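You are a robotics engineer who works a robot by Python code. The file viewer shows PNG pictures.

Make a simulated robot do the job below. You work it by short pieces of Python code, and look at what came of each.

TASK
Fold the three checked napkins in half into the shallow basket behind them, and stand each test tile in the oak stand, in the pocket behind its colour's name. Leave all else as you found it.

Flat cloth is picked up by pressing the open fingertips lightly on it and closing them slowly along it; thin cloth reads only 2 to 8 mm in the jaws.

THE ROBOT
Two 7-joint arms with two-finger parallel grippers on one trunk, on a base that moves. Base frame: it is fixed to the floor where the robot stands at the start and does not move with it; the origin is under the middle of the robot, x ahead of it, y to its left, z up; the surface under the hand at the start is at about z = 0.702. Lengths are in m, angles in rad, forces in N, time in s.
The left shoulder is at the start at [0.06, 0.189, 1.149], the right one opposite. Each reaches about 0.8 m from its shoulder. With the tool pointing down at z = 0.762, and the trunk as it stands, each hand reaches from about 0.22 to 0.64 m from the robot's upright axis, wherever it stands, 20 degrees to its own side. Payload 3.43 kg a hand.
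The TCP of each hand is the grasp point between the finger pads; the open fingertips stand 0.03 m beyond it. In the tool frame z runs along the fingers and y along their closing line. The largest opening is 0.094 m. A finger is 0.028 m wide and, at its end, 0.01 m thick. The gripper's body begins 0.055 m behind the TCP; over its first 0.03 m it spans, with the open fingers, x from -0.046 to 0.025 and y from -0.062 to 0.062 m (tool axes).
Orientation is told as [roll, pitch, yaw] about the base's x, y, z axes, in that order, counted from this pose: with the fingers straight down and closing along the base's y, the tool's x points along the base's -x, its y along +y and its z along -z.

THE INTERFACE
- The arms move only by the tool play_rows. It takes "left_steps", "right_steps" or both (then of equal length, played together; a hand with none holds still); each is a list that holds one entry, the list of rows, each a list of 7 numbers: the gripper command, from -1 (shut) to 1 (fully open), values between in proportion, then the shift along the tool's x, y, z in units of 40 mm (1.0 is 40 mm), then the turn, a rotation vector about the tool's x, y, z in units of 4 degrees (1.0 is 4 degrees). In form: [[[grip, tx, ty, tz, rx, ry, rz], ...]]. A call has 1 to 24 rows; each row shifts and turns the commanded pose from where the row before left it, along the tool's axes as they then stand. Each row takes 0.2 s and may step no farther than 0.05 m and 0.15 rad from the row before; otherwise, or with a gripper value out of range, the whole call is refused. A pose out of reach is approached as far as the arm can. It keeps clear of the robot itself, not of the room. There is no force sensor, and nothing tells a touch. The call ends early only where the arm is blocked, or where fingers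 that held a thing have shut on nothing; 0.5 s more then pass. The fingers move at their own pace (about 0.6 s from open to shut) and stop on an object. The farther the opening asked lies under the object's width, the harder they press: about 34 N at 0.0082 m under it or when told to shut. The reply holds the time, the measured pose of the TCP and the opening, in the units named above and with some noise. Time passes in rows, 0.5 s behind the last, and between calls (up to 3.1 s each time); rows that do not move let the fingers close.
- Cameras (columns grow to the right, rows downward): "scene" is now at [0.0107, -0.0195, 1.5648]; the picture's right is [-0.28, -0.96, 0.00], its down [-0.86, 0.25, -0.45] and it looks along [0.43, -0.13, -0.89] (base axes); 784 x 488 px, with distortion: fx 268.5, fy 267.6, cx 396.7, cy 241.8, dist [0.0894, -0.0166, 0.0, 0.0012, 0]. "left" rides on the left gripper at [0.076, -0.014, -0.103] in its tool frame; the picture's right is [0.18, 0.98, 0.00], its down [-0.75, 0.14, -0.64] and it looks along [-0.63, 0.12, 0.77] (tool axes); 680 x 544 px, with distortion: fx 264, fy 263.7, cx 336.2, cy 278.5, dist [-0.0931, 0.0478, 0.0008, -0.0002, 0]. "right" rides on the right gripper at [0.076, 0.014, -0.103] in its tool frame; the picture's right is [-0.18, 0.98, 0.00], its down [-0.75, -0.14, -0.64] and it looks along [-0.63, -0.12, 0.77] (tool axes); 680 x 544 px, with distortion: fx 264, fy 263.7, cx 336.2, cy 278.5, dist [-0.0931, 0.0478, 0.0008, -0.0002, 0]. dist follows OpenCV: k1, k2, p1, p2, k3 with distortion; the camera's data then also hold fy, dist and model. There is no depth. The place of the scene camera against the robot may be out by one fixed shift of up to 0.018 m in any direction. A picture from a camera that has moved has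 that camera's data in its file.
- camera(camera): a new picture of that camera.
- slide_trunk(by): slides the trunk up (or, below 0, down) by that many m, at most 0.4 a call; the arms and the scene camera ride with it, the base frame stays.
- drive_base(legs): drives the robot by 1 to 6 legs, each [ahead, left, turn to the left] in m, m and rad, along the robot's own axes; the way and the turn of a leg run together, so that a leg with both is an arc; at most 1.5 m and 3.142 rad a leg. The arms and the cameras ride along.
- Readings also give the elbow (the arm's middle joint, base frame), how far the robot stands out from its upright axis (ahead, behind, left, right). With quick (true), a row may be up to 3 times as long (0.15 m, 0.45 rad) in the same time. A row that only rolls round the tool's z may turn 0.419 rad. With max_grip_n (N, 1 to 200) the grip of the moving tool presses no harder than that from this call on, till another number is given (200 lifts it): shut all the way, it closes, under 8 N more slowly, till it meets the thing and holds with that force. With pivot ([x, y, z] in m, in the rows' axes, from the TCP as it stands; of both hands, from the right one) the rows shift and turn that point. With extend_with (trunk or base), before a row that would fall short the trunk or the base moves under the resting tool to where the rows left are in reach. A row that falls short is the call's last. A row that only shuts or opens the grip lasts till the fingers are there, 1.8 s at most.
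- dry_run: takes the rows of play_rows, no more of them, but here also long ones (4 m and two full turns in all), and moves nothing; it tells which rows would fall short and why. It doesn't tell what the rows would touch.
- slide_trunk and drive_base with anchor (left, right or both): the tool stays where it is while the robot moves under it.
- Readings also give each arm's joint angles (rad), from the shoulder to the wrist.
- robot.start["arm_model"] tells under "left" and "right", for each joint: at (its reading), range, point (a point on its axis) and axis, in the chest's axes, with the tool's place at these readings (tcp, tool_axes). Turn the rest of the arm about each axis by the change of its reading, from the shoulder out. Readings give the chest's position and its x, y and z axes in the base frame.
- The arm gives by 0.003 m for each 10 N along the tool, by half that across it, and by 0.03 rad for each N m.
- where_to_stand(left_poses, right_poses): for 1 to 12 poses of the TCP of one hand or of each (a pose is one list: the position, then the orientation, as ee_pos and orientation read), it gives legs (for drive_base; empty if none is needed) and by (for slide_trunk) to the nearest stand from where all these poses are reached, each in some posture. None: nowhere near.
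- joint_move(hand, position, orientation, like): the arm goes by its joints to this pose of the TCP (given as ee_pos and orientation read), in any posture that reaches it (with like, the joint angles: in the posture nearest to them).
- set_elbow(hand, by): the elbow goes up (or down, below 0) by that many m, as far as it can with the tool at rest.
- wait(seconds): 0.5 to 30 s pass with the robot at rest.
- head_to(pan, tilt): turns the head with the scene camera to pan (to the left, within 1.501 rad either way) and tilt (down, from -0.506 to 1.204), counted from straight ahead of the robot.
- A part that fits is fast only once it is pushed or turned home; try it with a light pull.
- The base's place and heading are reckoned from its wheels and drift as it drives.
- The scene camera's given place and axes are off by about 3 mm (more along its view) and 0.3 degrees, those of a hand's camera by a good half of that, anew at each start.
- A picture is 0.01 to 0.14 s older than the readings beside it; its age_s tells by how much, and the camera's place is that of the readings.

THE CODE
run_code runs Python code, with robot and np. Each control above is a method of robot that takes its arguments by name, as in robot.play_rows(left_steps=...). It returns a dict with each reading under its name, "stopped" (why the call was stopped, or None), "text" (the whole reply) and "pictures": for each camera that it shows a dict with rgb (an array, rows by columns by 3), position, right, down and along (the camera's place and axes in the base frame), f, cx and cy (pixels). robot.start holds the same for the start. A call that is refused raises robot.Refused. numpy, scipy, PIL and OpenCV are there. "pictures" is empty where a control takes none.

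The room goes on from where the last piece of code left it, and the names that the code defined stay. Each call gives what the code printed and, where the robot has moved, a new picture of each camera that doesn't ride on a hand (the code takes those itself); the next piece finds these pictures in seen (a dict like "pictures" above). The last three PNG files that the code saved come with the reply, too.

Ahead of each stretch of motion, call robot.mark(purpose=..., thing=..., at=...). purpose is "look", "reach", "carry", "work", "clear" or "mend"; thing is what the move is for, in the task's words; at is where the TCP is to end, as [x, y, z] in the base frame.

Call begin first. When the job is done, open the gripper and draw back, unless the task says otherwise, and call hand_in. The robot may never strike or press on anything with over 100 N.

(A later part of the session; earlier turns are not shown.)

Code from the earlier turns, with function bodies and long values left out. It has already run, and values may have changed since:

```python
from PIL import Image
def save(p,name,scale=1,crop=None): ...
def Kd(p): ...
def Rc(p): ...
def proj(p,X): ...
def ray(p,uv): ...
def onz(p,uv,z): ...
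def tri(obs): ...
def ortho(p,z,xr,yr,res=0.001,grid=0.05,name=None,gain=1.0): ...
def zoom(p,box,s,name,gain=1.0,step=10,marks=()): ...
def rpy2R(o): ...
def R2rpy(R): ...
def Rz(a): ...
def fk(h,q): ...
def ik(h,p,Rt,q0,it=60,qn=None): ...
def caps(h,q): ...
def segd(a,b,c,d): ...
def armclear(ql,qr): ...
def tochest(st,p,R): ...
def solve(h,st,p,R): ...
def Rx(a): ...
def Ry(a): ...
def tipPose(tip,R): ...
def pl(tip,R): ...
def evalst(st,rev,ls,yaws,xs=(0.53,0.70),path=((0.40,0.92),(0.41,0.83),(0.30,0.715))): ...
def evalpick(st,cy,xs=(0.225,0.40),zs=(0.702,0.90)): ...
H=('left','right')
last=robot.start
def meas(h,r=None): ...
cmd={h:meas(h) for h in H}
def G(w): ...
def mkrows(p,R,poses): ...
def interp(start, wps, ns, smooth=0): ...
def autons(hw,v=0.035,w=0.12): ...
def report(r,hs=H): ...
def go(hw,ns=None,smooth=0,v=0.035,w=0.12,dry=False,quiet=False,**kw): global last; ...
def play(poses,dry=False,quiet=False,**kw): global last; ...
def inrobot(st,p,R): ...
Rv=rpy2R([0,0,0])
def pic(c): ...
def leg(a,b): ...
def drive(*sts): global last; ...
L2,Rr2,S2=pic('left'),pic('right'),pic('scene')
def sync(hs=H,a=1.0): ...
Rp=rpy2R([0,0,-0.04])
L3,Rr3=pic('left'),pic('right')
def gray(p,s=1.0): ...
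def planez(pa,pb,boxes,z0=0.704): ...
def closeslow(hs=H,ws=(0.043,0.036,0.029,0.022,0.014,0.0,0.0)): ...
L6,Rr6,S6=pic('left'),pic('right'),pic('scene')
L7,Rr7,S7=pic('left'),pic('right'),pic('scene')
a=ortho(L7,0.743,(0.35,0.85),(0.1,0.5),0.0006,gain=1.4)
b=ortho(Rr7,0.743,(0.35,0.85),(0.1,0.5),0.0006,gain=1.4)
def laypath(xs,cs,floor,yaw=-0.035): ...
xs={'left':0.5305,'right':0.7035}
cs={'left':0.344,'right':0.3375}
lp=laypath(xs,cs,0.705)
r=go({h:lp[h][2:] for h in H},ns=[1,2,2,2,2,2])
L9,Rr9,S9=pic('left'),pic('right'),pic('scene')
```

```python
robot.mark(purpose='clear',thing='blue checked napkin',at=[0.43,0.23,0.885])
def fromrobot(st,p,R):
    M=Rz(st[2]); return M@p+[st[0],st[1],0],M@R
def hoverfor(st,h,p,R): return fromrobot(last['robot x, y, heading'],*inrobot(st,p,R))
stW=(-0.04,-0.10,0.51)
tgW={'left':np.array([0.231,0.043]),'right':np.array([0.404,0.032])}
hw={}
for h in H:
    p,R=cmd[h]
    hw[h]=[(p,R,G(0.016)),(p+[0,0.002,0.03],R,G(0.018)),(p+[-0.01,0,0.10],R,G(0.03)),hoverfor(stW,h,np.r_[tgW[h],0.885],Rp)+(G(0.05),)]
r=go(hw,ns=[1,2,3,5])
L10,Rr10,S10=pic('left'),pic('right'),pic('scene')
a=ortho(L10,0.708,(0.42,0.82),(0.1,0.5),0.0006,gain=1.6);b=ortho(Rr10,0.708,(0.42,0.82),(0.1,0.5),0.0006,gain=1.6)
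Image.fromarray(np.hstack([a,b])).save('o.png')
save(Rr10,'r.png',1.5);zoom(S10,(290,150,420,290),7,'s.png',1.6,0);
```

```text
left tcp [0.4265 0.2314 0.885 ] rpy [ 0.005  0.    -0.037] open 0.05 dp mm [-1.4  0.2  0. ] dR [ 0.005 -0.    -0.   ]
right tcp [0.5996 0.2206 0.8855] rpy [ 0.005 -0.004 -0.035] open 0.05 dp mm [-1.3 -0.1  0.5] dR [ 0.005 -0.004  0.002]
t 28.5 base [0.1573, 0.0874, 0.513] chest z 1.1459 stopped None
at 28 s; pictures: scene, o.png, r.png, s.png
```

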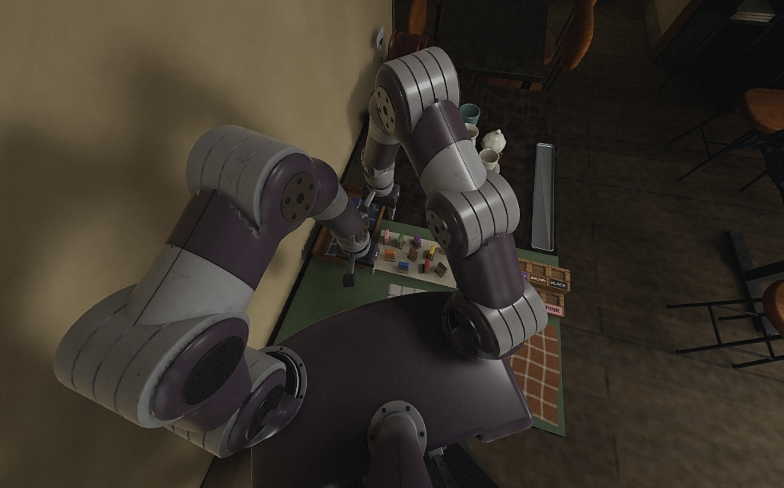

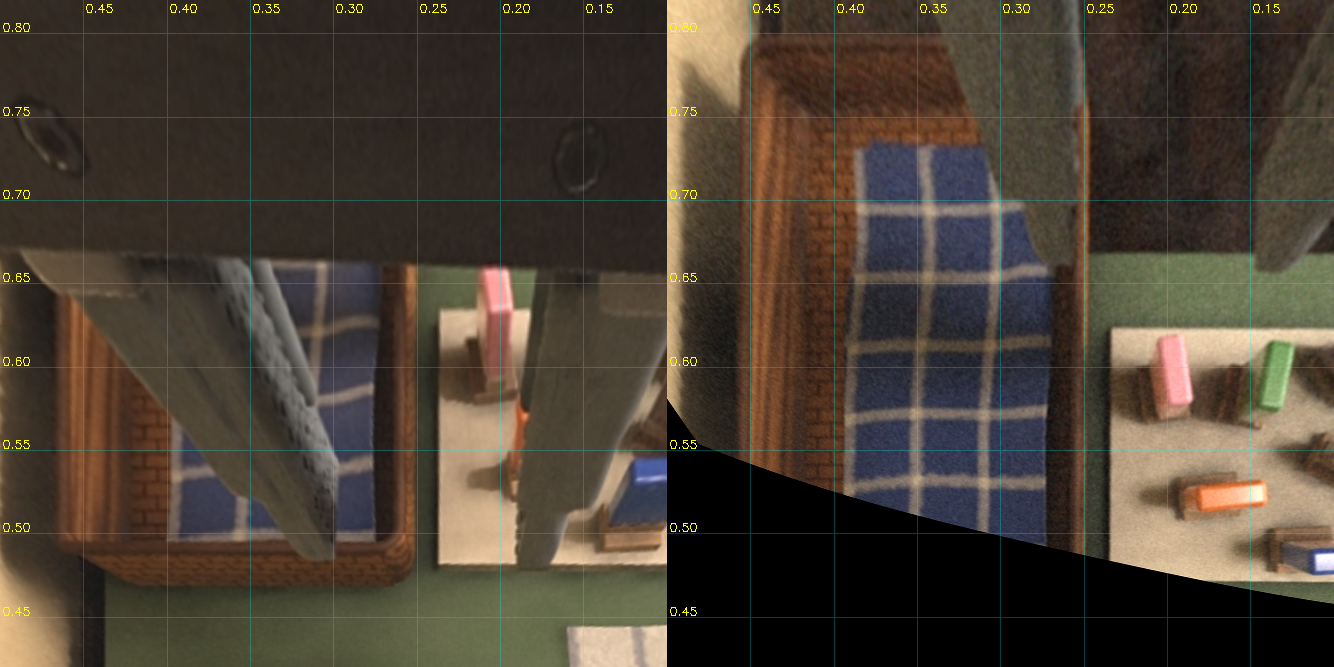

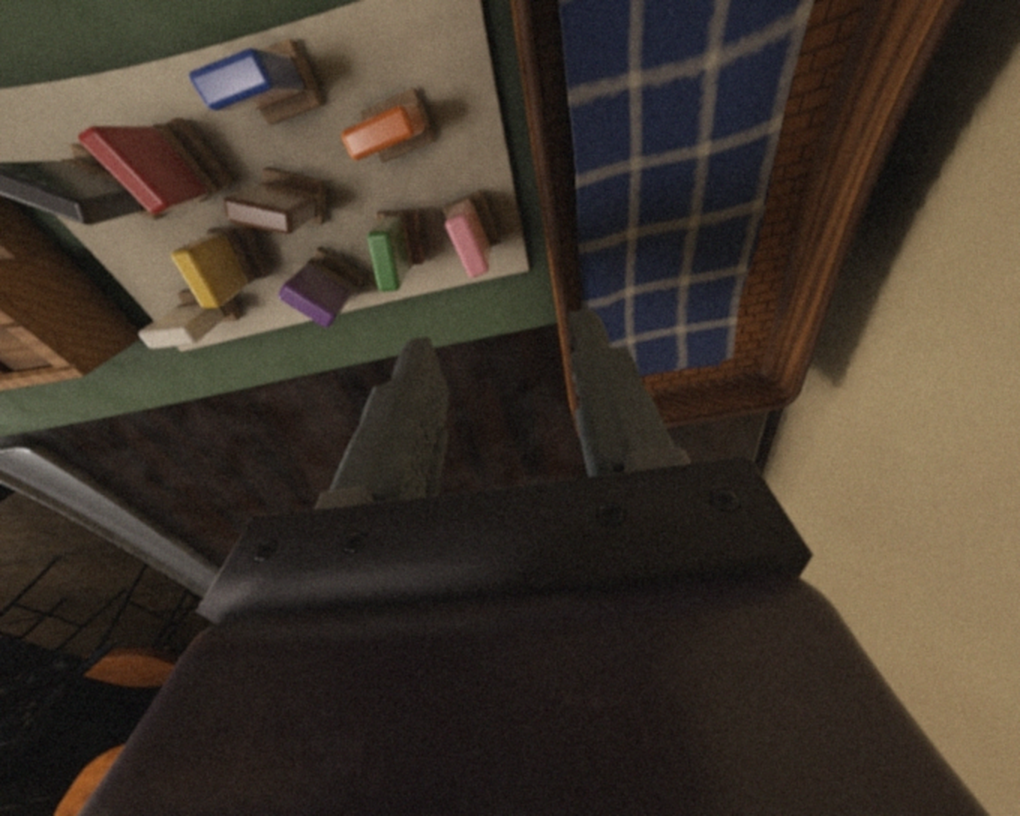

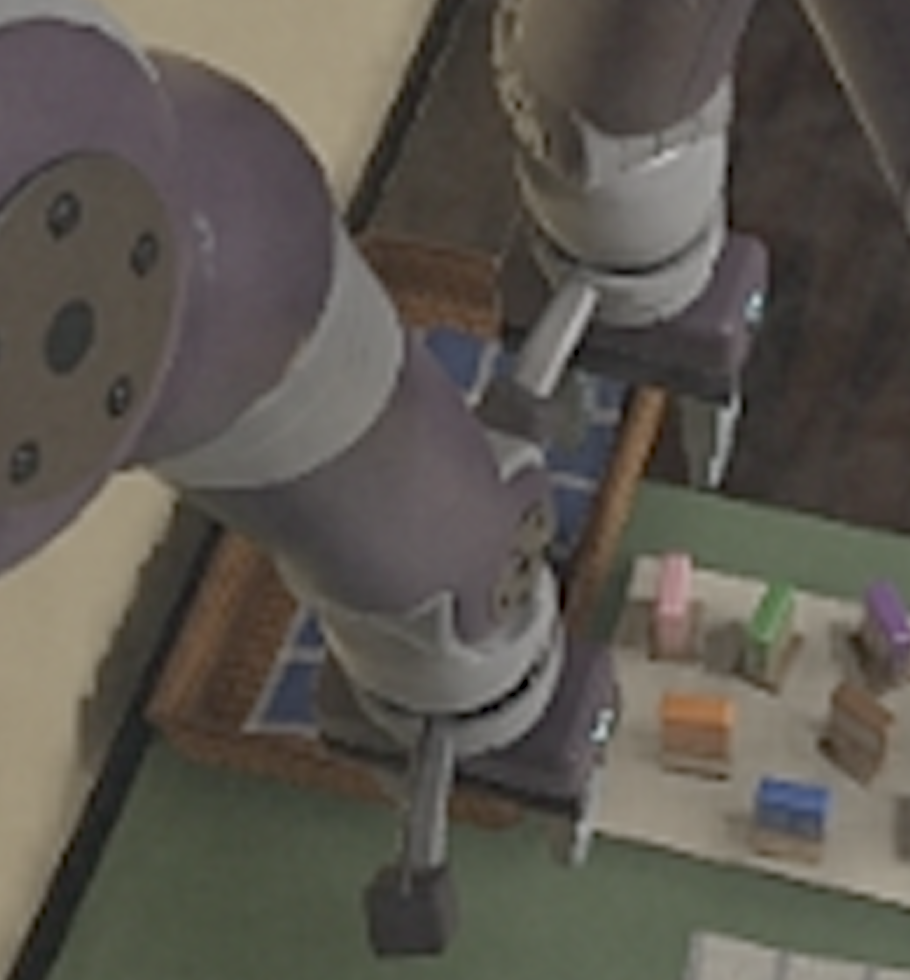

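```python
robot.mark(purpose='reach',thing='white checked napkin',at=[0.231,0.043,0.733])
r=drive(stW); sync()
L11,Rr11,S11=pic('left'),pic('right'),pic('scene')
a=ortho(L11,0.703,(0.13,0.55),(-0.16,0.24),0.0006,gain=1.3);b=ortho(Rr11,0.704,(0.13,0.55),(-0.16,0.24),0.0006,gain=1.3)
Image.fromarray(np.hstack([a,b])).save('o.png')
```

```text
left tcp [0.2233 0.0388 0.8855] rpy [ 0.006  0.    -0.04 ] open 0.05 dp mm [-1.9 -2.   0.5] dR [ 0.006 -0.    -0.002]
right tcp [0.3963 0.0278 0.8862] rpy [ 0.002  0.    -0.038] open 0.05 dp mm [-1.9 -2.4  1.2] dR [ 0.002 -0.    -0.   ]
t 30.8 base [-0.0455, -0.1027, 0.512] chest z 1.1457 stopped None
at 31 s; pictures: scene, o.png
```

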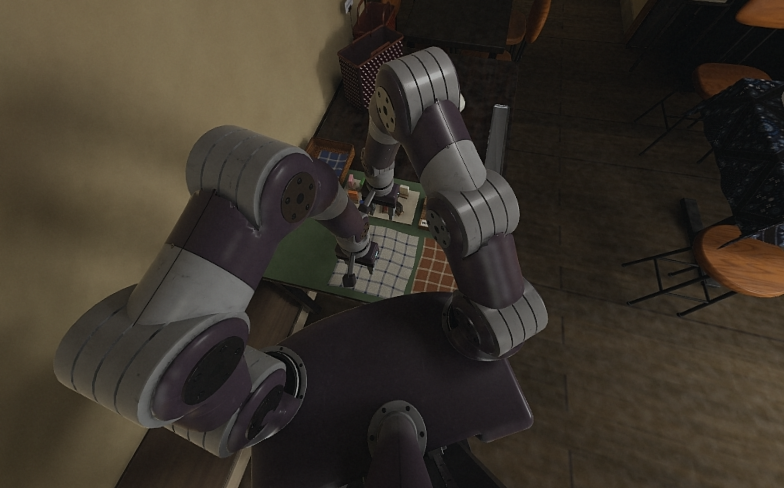

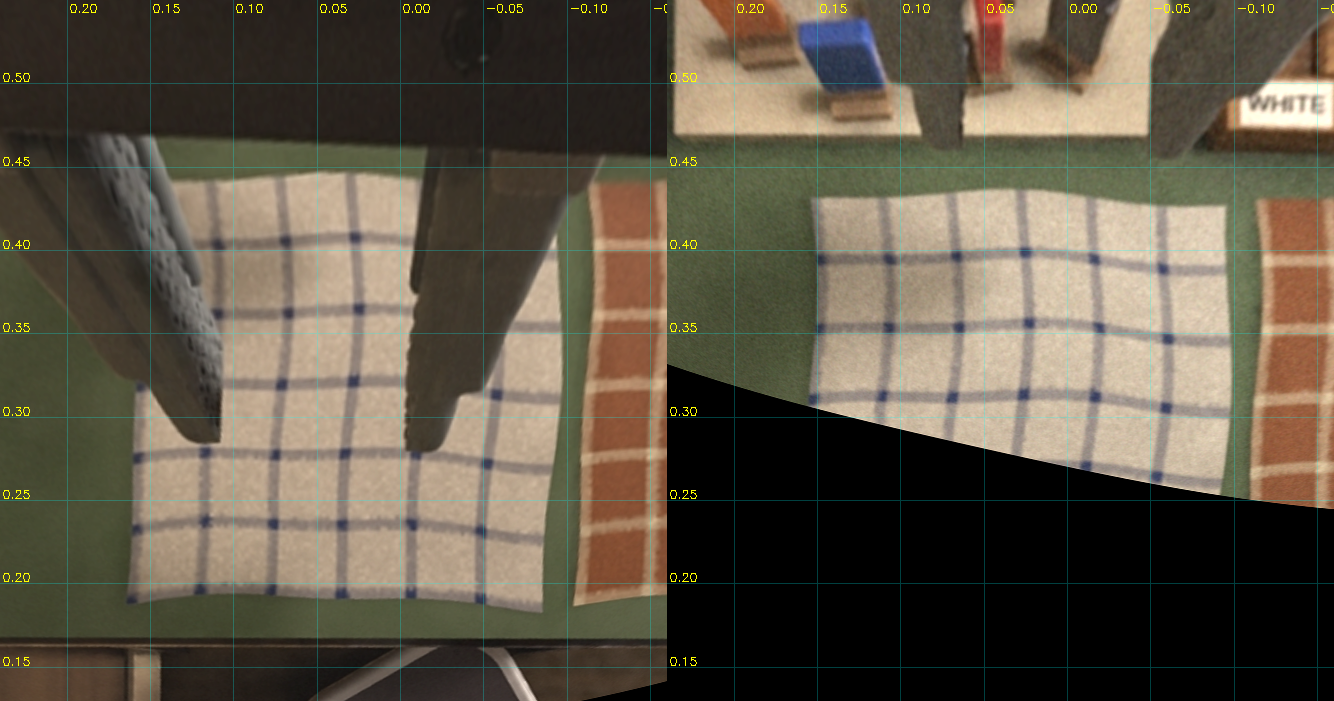

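```python
tg={'left':np.array([0.2265,0.038]),'right':np.array([0.400,0.029])}
def press(tg):
    r=go({h:[(np.r_[tg[h],0.765],Rp,None),(np.r_[tg[h],0.740],Rp,None),(np.r_[tg[h],0.7305],Rp,None)] for h in H},ns=[4,2,2])
    return [meas(h)[0][2]-cmd[h][0][2] for h in H]
dz=press(tg)
if min(dz)>0.0012 and max(dz)<0.006:
    robot.mark(purpose='work',thing='white checked napkin (fold in half)',at=[0.2265,0.038,0.915])
    r=closeslow(ws=(0.042,0.034,0.026,0.018,0.0))
La,Ra=pic('left'),pic('right')
a=zoom(La,(100,60,600,400),1.4,None,1.2,0);b=zoom(Ra,(90,0,590,340),1.4,None,1.2,0)
Image.fromarray(np.hstack([a,b])).save('o.png')
```

```text
left tcp [0.2272 0.0382 0.7335] rpy [ 0.    -0.005 -0.038] open 0.05 dp mm [0.7 0.2 3. ] dR [-0.    -0.005  0.002]
right tcp [0.4007 0.0294 0.7331] rpy [ 0.     0.    -0.038] open 0.05 dp mm [0.7 0.4 2.6] dR [0.    0.    0.002]
t 32.7 base [-0.0454, -0.1026, 0.512] chest z 1.1461 stopped None
left tcp [0.2277 0.0381 0.7335] rpy [ 0.    -0.003 -0.037] open 0.002 dp mm [1.2 0.1 3. ] dR [-0.    -0.003  0.003]
right tcp [0.4012 0.0299 0.7331] rpy [-0.002  0.    -0.04 ] open 0.002 dp mm [1.2 0.9 2.6] dR [-0.002  0.     0.   ]
t 39.5 base [-0.0454, -0.1026, 0.512] chest z 1.1459 stopped None
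at 40 s; pictures: scene, o.png
```

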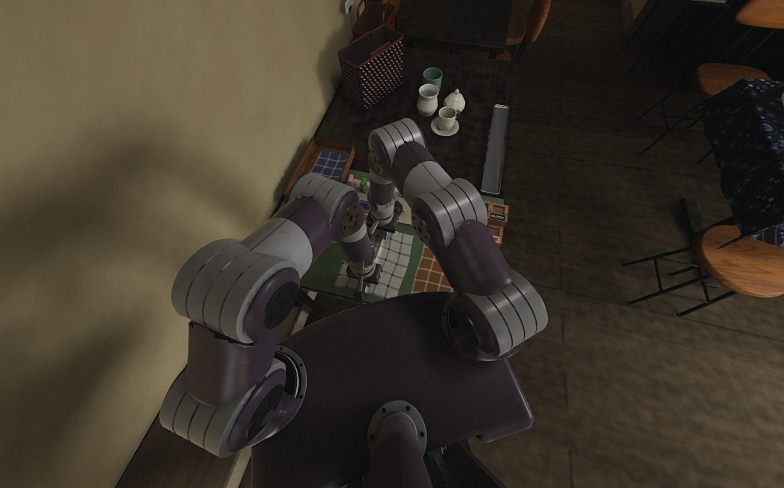

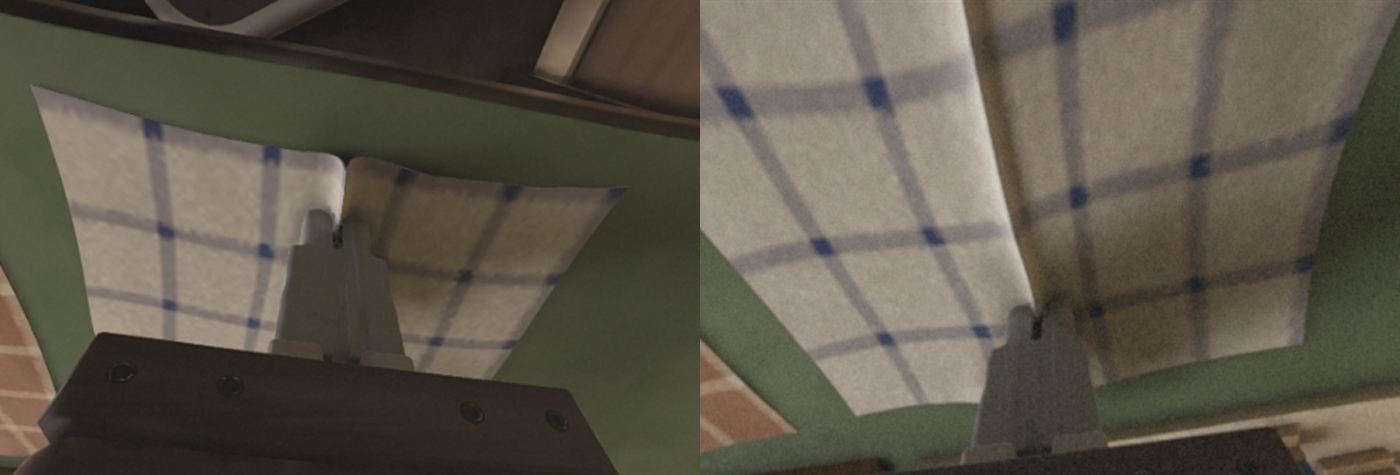

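```python
r=go({h:[(np.r_[tg[h],0.75],Rp,-1),(np.r_[tg[h],0.88],Rp,-1),(np.r_[tg[h]+[0.02,0.04],0.945],Rp,-1)] for h in H},ns=[2,6,4],smooth=1)
La,Sa=pic('left'),pic('scene')
a=zoom(La,(220,60,480,330),3,None,1.3,0);b=zoom(Sa,(300,160,435,295),6,None,1.5,0)
Image.fromarray(np.hstack([a,b])).save('o.png')
```

```text
left tcp [0.2464 0.0782 0.945 ] rpy [ 0.    -0.002 -0.038] open 0.002 dp mm [-0.1  0.2  0. ] dR [-0.    -0.002  0.002]
right tcp [0.4206 0.0687 0.9442] rpy [-0.003  0.004 -0.04 ] open 0.002 dp mm [ 0.6 -0.3 -0.8] dR [-0.003  0.004  0.   ]
t 42.9 base [-0.0454, -0.1026, 0.512] chest z 1.1458 stopped None
at 43 s; pictures: scene, o.png
```

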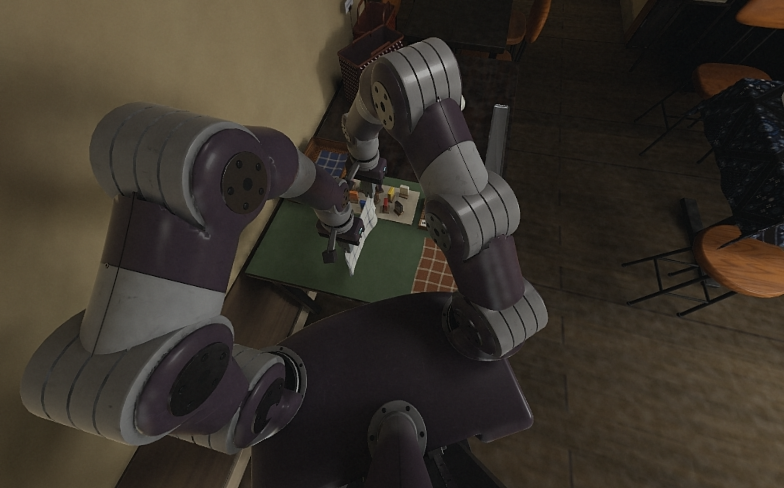

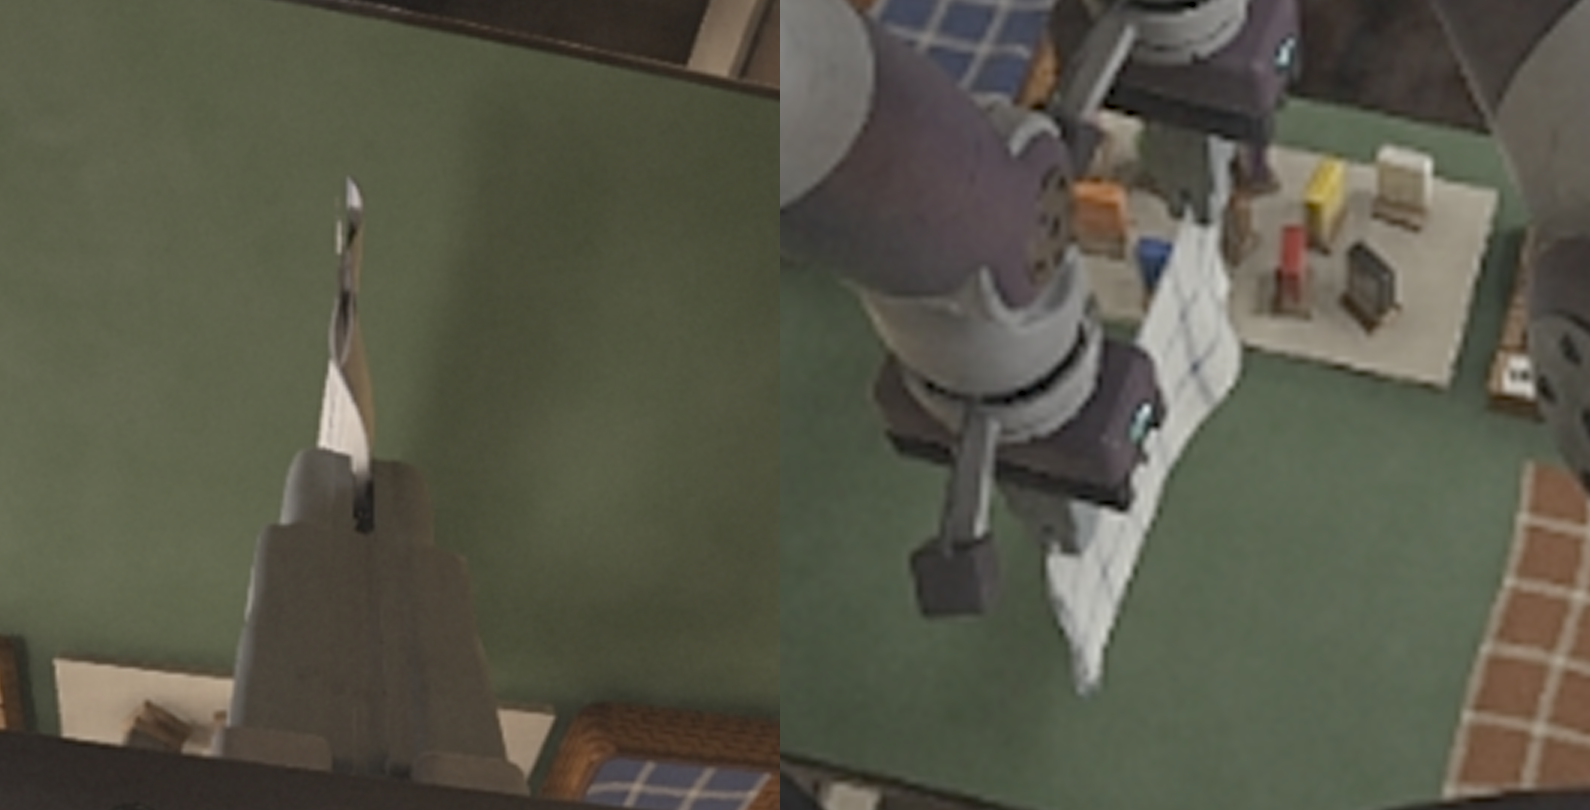

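```python
robot.mark(purpose='carry',thing='white checked napkin',at=[0.53,0.292,0.75])
r=drive((0.15,0.082,0.51)); sync()
L12,Rr12,S12=pic('left'),pic('right'),pic('scene')
a=ortho(L12,0.708,(0.42,0.82),(0.1,0.5),0.0006,gain=1.6);b=ortho(Rr12,0.708,(0.42,0.82),(0.1,0.5),0.0006,gain=1.6)
Image.fromarray(np.hstack([a,b])).save('o.png')
```

```text
left tcp [0.4447 0.2664 0.9443] rpy [ 0.     0.    -0.038] open 0.002 dp mm [-3.8  4.5 -0.7] dR [ 0.     0.    -0.001]
right tcp [0.619  0.2565 0.9435] rpy [-0.005  0.004 -0.042] open 0.002 dp mm [-3.   3.1 -1.5] dR [-0.005  0.004 -0.005]
t 45.5 base [0.1571, 0.0804, 0.515] chest z 1.1458 stopped None
at 46 s; pictures: scene, o.png
```

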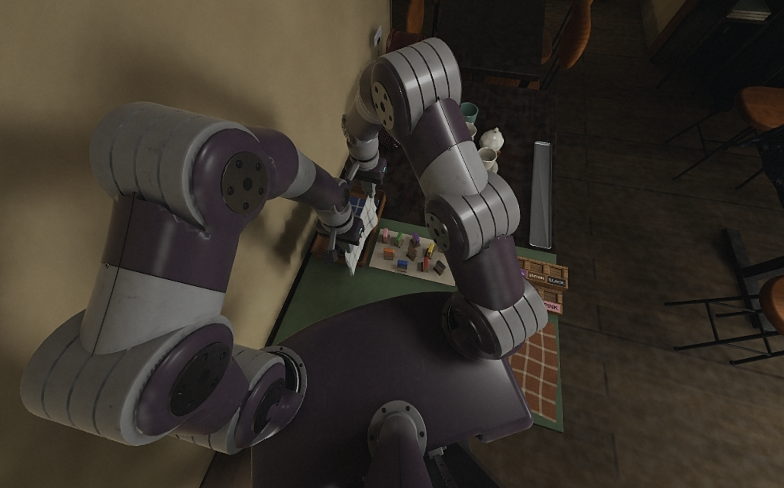

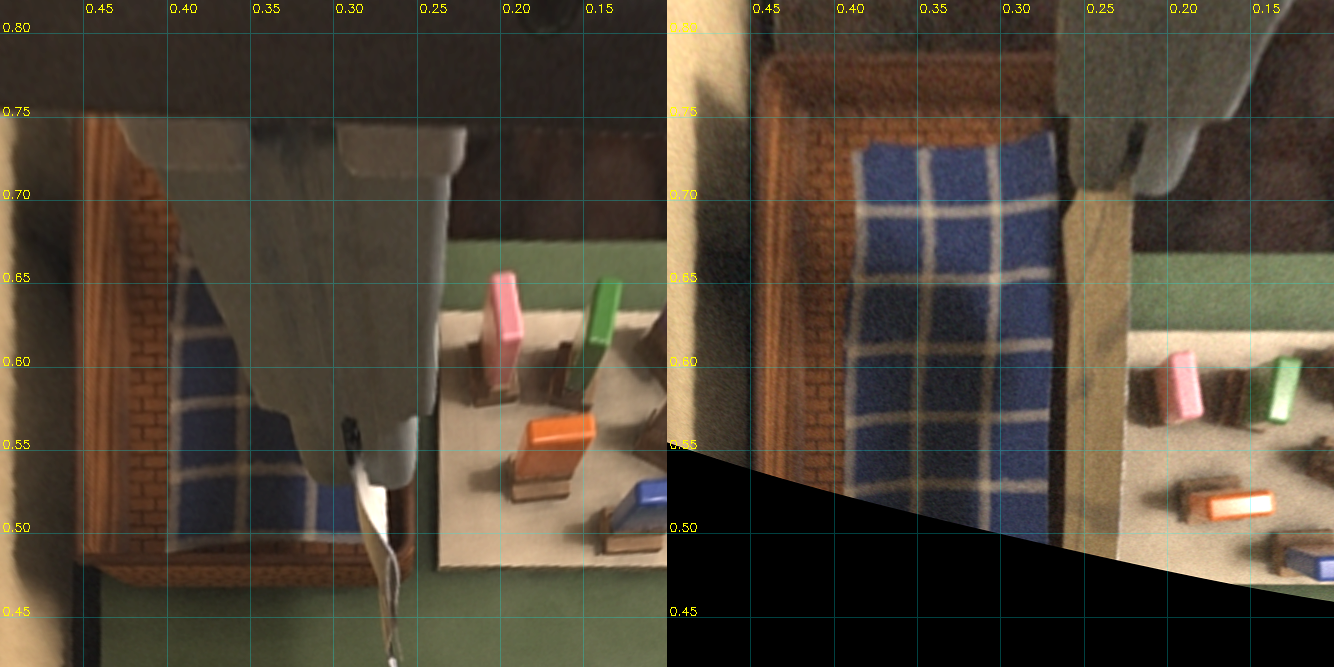

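```python
def laypath(xs,cs,floor,yaw=-0.035):
    prof=[(0.060,None,0.40),(0.069,0.128,0.45),(0.066,0.112,0.45),(0.048,0.099,0.42),(0.022,0.078,0.36),(-0.012,0.050,0.27),(-0.039,0.024,0.18),(-0.050,0.010,0.12)]
    out={}
    for h in H:
        out[h]=[]
        for dy,dz,l in prof:
            R=Rx(l)@rpy2R([0,0,yaw])
            out[h].append((tipPose([xs[h],cs[h]+dy,0.885 if dz is None else floor+dz],R),R,-1))
    return out
xs={'left':0.530,'right':0.7035}
lp=laypath(xs,cs,0.708)
r=go(lp,ns=[7,3,1,2,2,2,2,2],dry=True)
if 'every row' in r['text']:
    r=go(lp,ns=[7,3,1,2,2,2,2,2])
    La,Ra=pic('left'),pic('right')
    a=zoom(La,(200,60,680,380),1.4,None,1.5,0);b=zoom(Ra,(180,0,660,320),1.4,None,1.5,0)
    Image.fromarray(np.hstack([a,b])).save('o.png')
```

```text
dry 21 every row is in reach
left tcp [0.5302 0.2899 0.7485] rpy [ 0.118  0.005 -0.033] open 0.002 dp mm [ 0.2 -0.5  0.7] dR [-0.002  0.001  0.002]
right tcp [0.7036 0.2838 0.7488] rpy [ 0.124  0.003 -0.035] open 0.002 dp mm [ 0.1 -0.1  1. ] dR [ 0.004 -0.001 -0.   ]
t 52.3 base [0.1571, 0.0804, 0.515] chest z 1.1458 stopped None
at 52 s; pictures: scene, o.png
```

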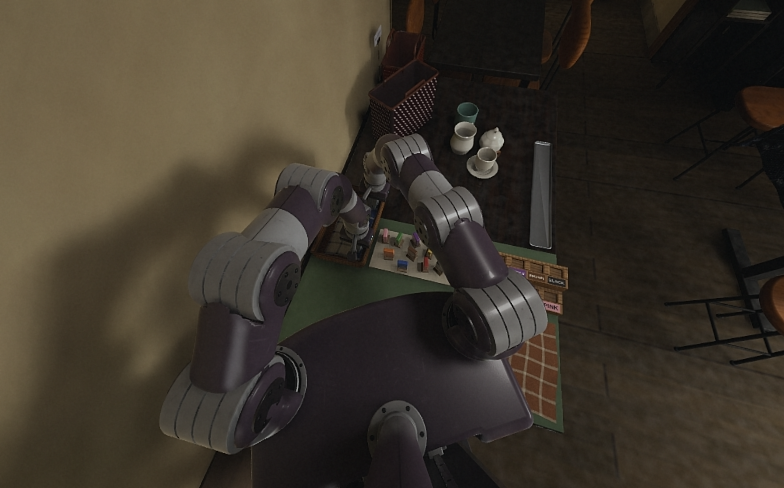

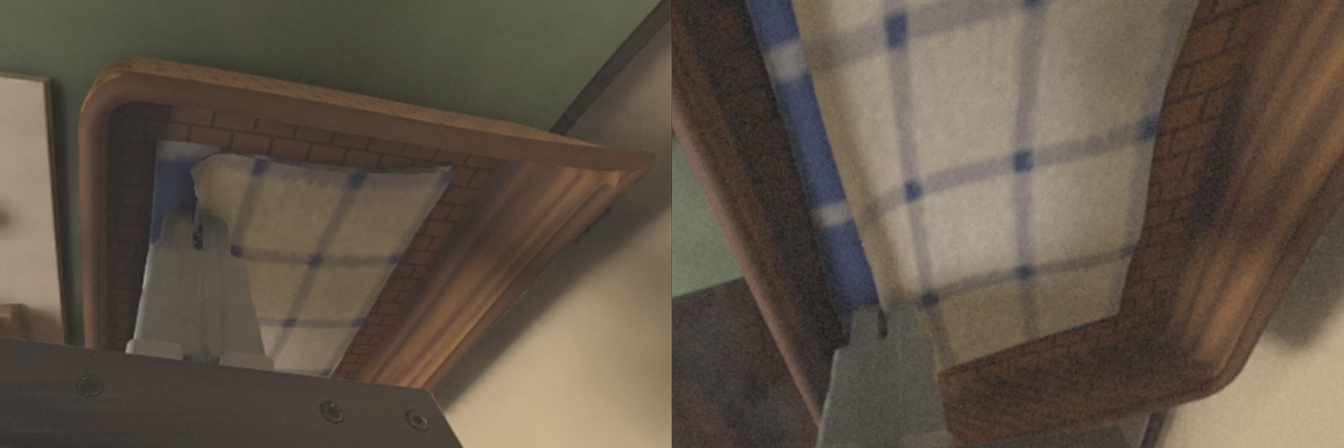

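```python
robot.mark(purpose='clear',thing='white checked napkin',at=[0.43,0.2,0.885])
stR=(-0.05,-0.35,0.51)
tgR={'left':np.array([0.227,-0.229]),'right':np.array([0.400,-0.238])}
hw={}
for h in H:
    p,R=cmd[h]
    hw[h]=[(p,R,G(0.016)),(p+[0,0.002,0.03],R,G(0.018)),(p+[-0.01,0,0.10],R,G(0.03)),hoverfor(stR,h,np.r_[tgR[h],0.885],Rp)+(G(0.05),)]
r=go(hw,ns=[1,2,3,5])
L13,Rr13,S13=pic('left'),pic('right'),pic('scene')
a=ortho(L13,0.711,(0.42,0.82),(0.1,0.5),0.0006,gain=1.6);b=ortho(Rr13,0.711,(0.42,0.82),(0.1,0.5),0.0006,gain=1.6)
Image.fromarray(np.hstack([a,b])).save('o.png')
zoom(Sa,(230,240,380,350),7,'a.png',2.2)
zoom(S6,(480,260,600,400),7,'b.png',2.2);
```

```text
left tcp [0.433  0.2023 0.8858] rpy [ 0.003 -0.001 -0.038] open 0.05 dp mm [-0.5 -0.5  0.8] dR [ 0.003 -0.001 -0.003]
right tcp [0.6054 0.1941 0.8863] rpy [ 0.    -0.005 -0.037] open 0.05 dp mm [-1.1 -0.5  1.3] dR [-0.    -0.005 -0.002]
t 55.2 base [0.1571, 0.0804, 0.515] chest z 1.1457 stopped None
at 55 s; pictures: scene, o.png, a.png, b.png
```

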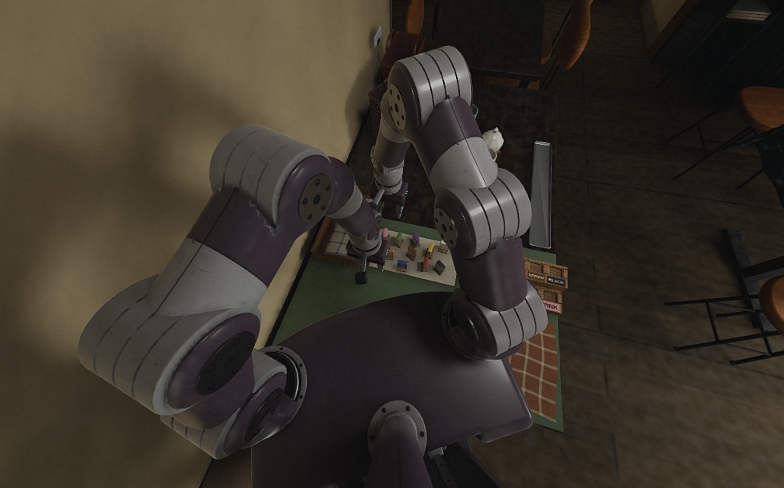

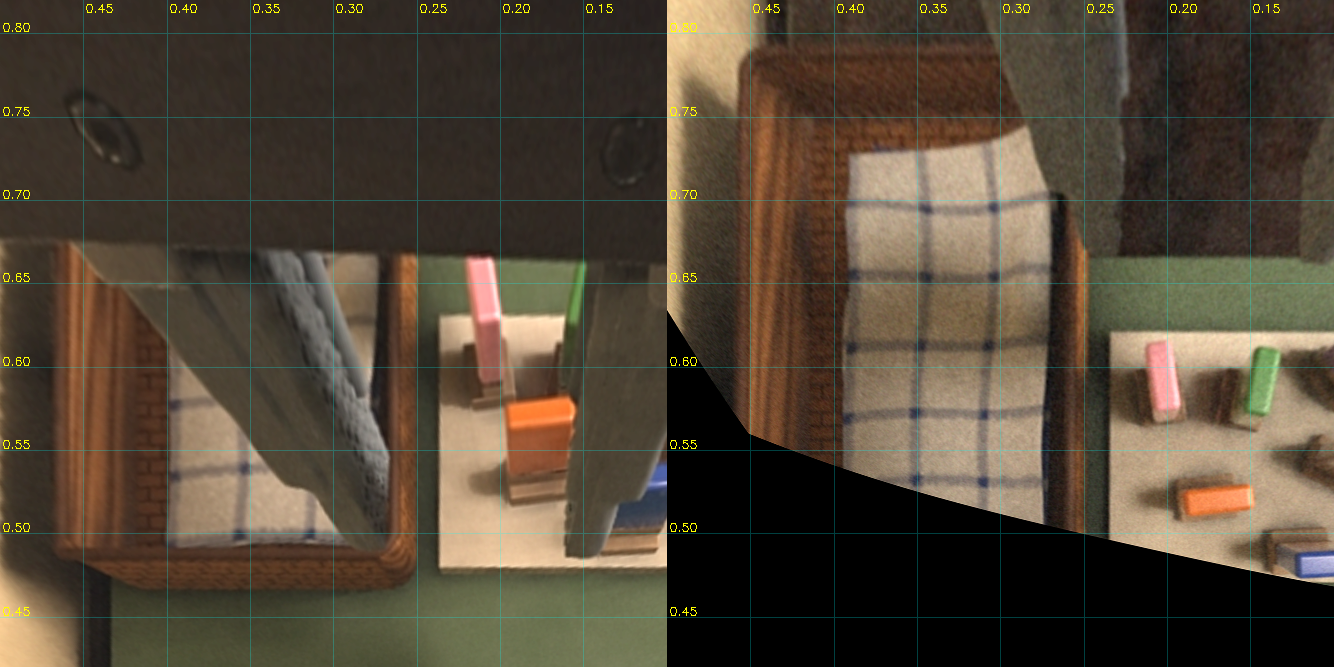

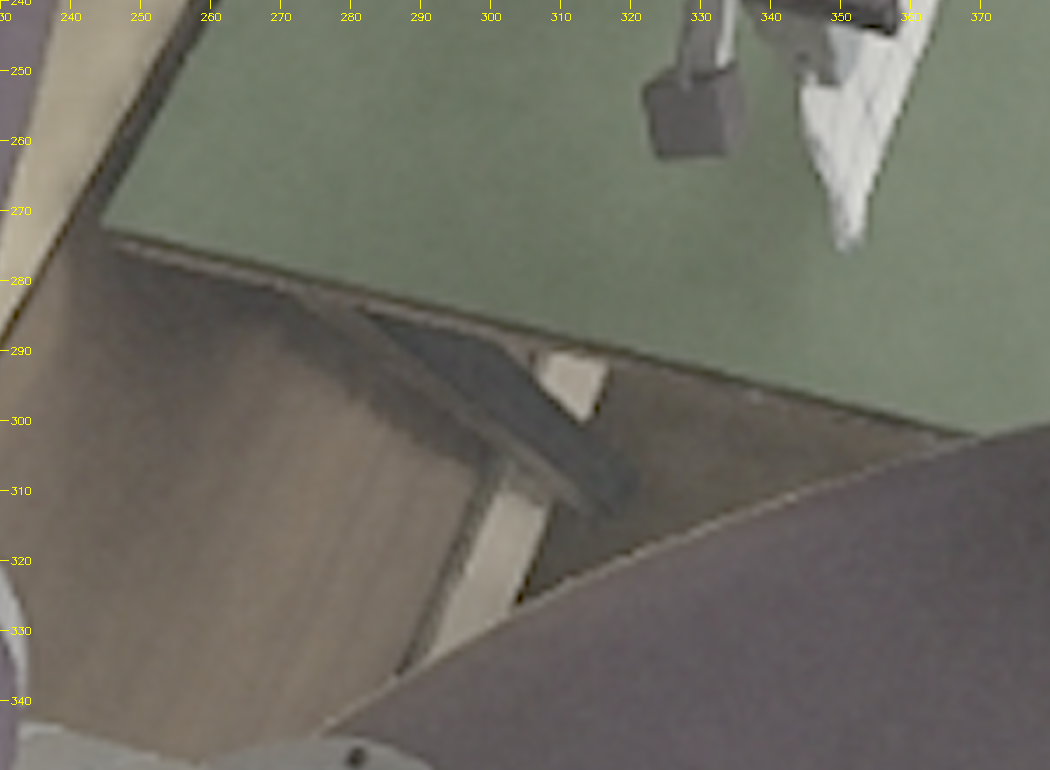

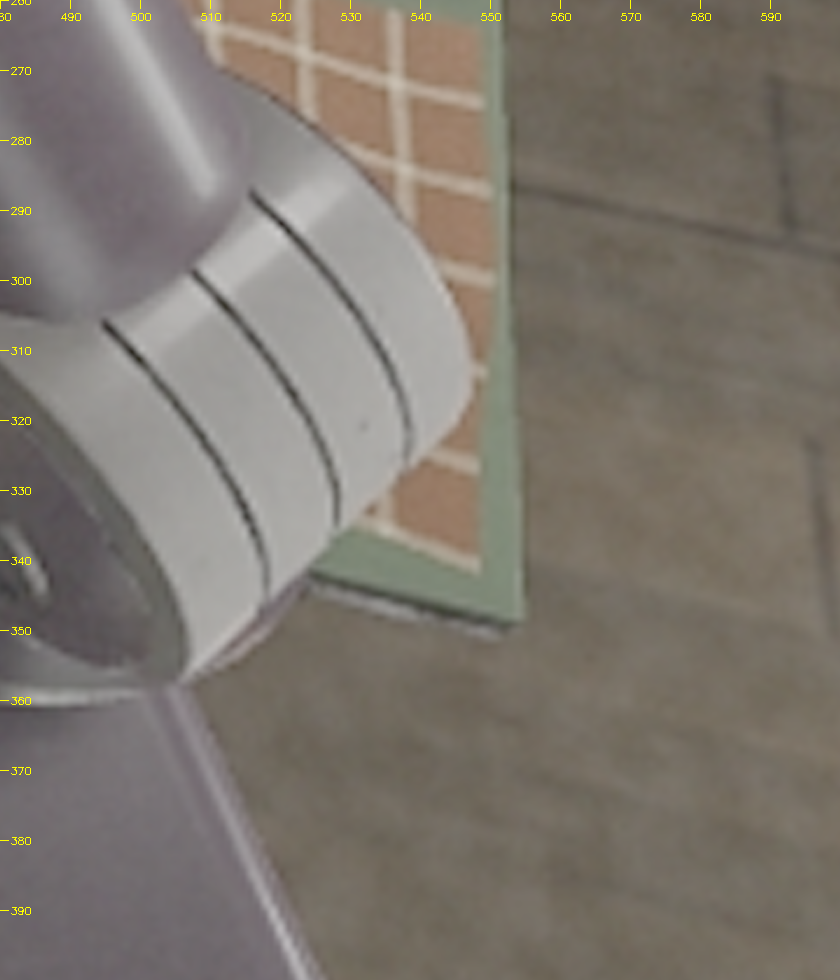

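```python
print('leg foot',onz(Sa,(314,314.5),0),onz(Sa,(319,313),0),onz(Sa,(321.5,307),0))
ims=[zoom(p,(60,0,420,100),3.5,None,1.8,20) for p in (L2,L3,L11)]
Image.fromarray(np.vstack(ims)).save('a.png')
print(L2['position'],L3['position'],L11['position'])
```

```text
leg foot [0.1776 0.4106 0.    ] [0.1915 0.3863 0.    ] [0.2264 0.3847 0.    ]
[0.153  0.2848 0.9882] [0.1548 0.2999 0.8457] [0.1468 0.0263 0.9876]
at 55 s; pictures: a.png
```

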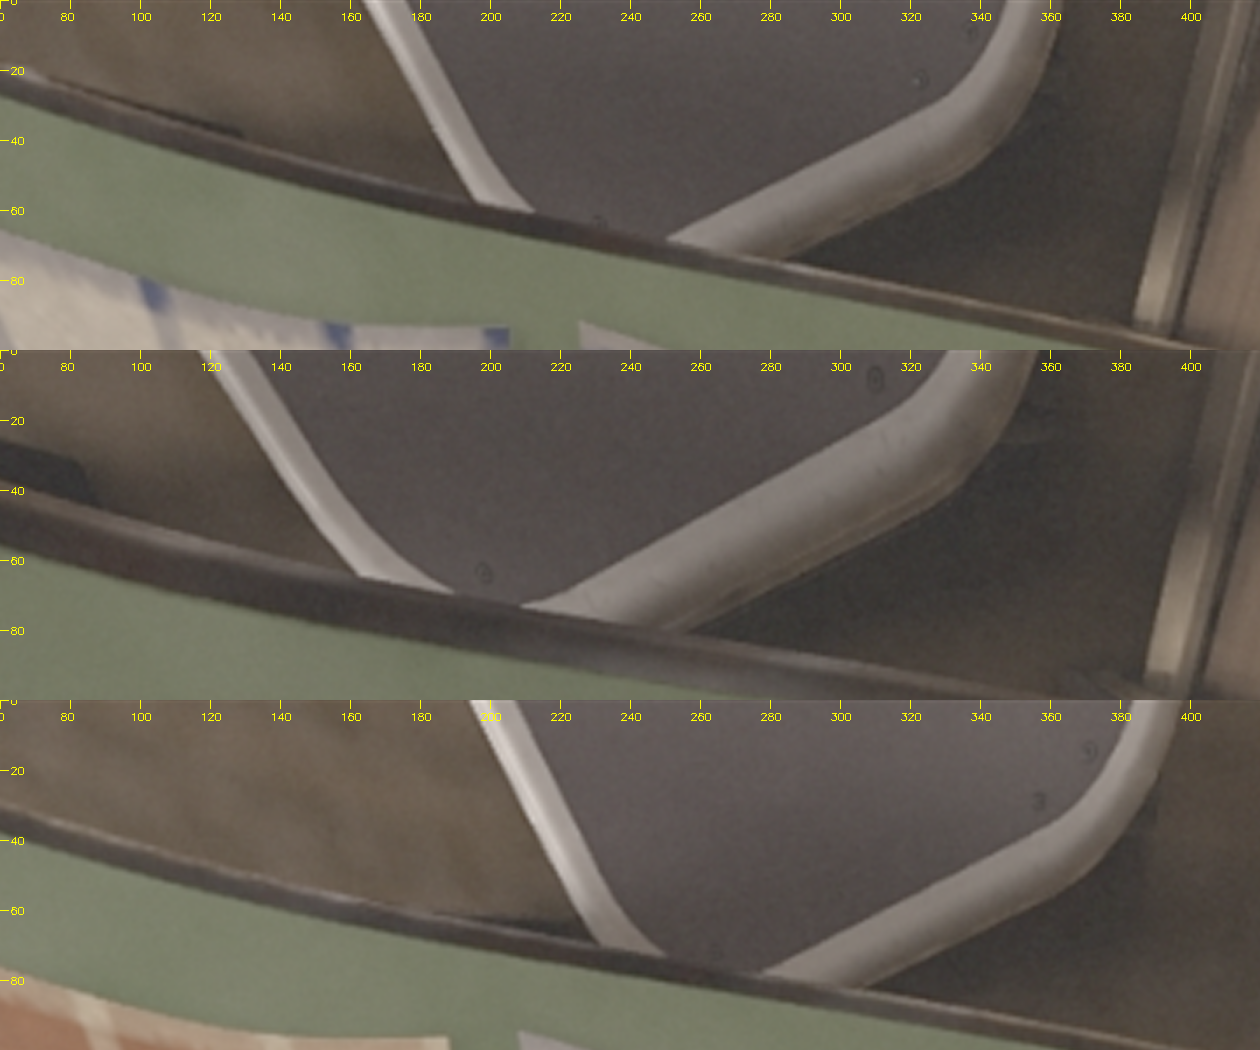

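```python
for a,b in (((322.5,22.5),(310,8.5)),((231,64),(198,64))):
    X,e=tri([(L2,a),(L3,b)]); print(X,e,inrobot((-0.0424,0.0732,0.495),X,Rv)[0])
zb=X[2]
stW_=(-0.0455,-0.1027,0.512)
for uv in [(194,0),(232,69),(305,82),(375,46),(389,25),(396,0)]:
    print(uv,inrobot(stW_,onz(L11,uv,zb-0.02),Rv)[0])
for uv in [(164,0),(195,57),(283,73),(337,47),(355,25),(363,0)]:
    print(uv,inrobot((-0.0424,0.0732,0.495),onz(L2,uv,zb-0.02),Rv)[0])
```

```text
[0.0824 0.241  0.2061] [array([-0.1,  0.1]), array([ 0.1, -0.1])] [0.1896 0.0884 0.2061]
[0.1844 0.0508 0.2511] [array([0. , 0.2]), array([-0.1, -0.2])] [ 0.1889 -0.1275  0.2511]
(194, 0) [ 0.0367 -0.2104  0.2311]
(232, 69) [ 0.1493 -0.2038  0.2311]
(305, 82) [ 0.2328 -0.0576  0.2311]
(375, 46) [0.2289 0.1145 0.2311]
(389, 25) [0.2076 0.1511 0.2311]
(396, 0) [0.1786 0.1719 0.2311]
(164, 0) [ 0.0653 -0.2036  0.2311]
(195, 57) [ 0.1496 -0.2032  0.2311]
(283, 73) [ 0.2409 -0.0283  0.2311]
(337, 47) [0.2386 0.1052 0.2311]
(355, 25) [0.2181 0.1527 0.2311]
(363, 0) [0.1899 0.1778 0.2311]
at 55 s; pictures: none, as the robot has not moved
```

```python
half=np.array([(0.245,0),(0.245,0.11),(0.225,0.155),(0.19,0.185),(0.14,0.21),(-0.14,0.21),(-0.2,0.18),(-0.24,0.11),(-0.24,0)])
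outl=np.vstack([half,half[::-1]*[1,-1]]); outl=np.vstack([a+(b-a)*np.linspace(0,1,12)[:,None] for a,b in zip(outl[:-1],outl[1:])])
legs_=[(0.175,0.23,-0.33,-0.275),(0.175,0.23,0.38,0.435)]
def baseclear(*sts):
    m=9
    for a,b in zip(sts[:-1],sts[1:]):
        for t in np.linspace(0,1,30):
            s=np.array(a)+(np.array(b)-np.array(a))*t; Q=outl@Rz(s[2])[:2,:2].T+s[:2]
            for x0,x1,y0,y1 in legs_:
                m=min(m,np.hypot(np.maximum(0,np.maximum(x0-Q[:,0],Q[:,0]-x1)),np.maximum(0,np.maximum(y0-Q[:,1],Q[:,1]-y1))).min())
    return m
cur=last['robot x, y, heading']
for wp,st in (((-0.11,-0.08,0.51),(-0.135,-0.33,0.51)),((-0.12,-0.08,0.45),(-0.14,-0.30,0.35)),((-0.13,-0.08,0.51),(-0.15,-0.30,0.51))):
    print(baseclear(cur,wp,st)); evalpick(st+(1.146,),-0.233)
for st in ((-0.15,-0.32,0.51),(-0.25,-0.32,0.51)):
    lp_=[list(np.r_[fromrobot(st,np.array(p),Rv)[0],0,0,0.5]) for p in ([0.26,0.19,0.75],[0.55,0.19,0.75],[0.06,0.68,0.75],[0.06,0.40,0.75])]
    rp_=[list(np.r_[fromrobot(st,np.array(p),Rv)[0],0,0,0.5]) for p in ([0.26,-0.19,0.75],[0.55,-0.19,0.75],[0.06,-0.68,0.75],[0.06,-0.40,0.75])]
    r=robot.where_to_stand(left_poses=[[float(v) for v in p] for p in lp_],right_poses=[[float(v) for v in p] for p in rp_]); print(r['text'])
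    if r['legs']: print(fromrobot(cur,np.r_[r['legs'][0][:2],0],Rv)[0])
```

```text
0.02990648914179615
(-0.135, -0.33, 0.51, 1.146) -0.233 c0.031 e0.000/0.000 r0.46/0.50 | c0.031 e0.000/0.000 r0.41/0.46
0.040500320215979456
(-0.14, -0.3, 0.35, 1.146) -0.233 c0.015 e0.000/0.000 r0.45/0.52 | c0.031 e0.000/0.000 r0.40/0.48
0.04503406649084557
(-0.15, -0.3, 0.51, 1.146) -0.233 c0.031 e0.000/0.000 r0.48/0.50 | c0.031 e0.000/0.000 r0.44/0.46
legs: [[-0.45, -0.225, 0.0]]
by: 0.0
[-0.1237 -0.3371  0.    ]
legs: [[-0.525, -0.15, 0.0]]
by: 0.0
[-0.2259 -0.3087  0.    ]
at 55 s; pictures: scene
```

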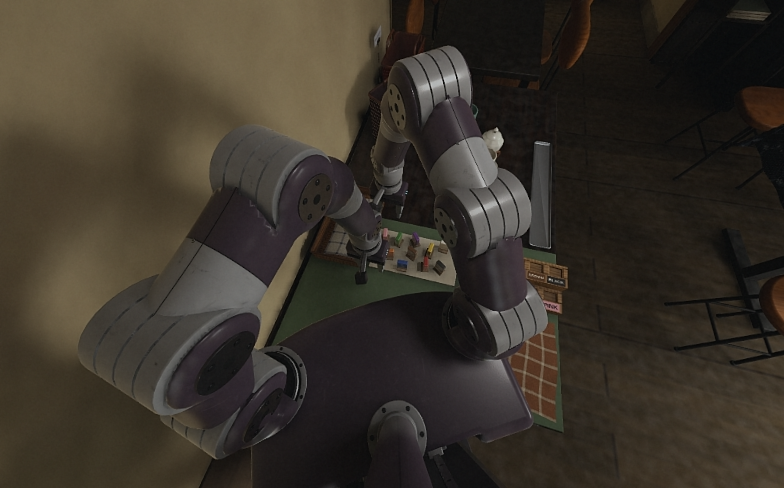

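```python
robot.mark(purpose='reach',thing='red checked napkin',at=[0.227,-0.229,0.733])
wpR=(-0.13,-0.08,0.51); stR=(-0.145,-0.32,0.51)
r=drive(wpR,stR); sync()
L14,Rr14,S14=pic('left'),pic('right'),pic('scene')
a=ortho(L14,0.703,(0.13,0.55),(-0.42,-0.02),0.0006,gain=1.3);b=ortho(Rr14,0.704,(0.13,0.55),(-0.42,-0.02),0.0006,gain=1.3)
Image.fromarray(np.hstack([a,b])).save('o.png')
```

```text
left tcp [ 0.1213 -0.2032  0.8859] rpy [ 0.002  0.    -0.049] open 0.05 dp mm [ 3.8 -2.8  0.9] dR [ 0.002 -0.     0.002]
right tcp [ 0.2942 -0.2125  0.8865] rpy [ 0.    -0.003 -0.047] open 0.05 dp mm [ 3.8 -1.2  1.5] dR [-0.    -0.003  0.004]
t 59.2 base [-0.1608, -0.3183, 0.499] chest z 1.1458 stopped None
at 59 s; pictures: scene, o.png
```

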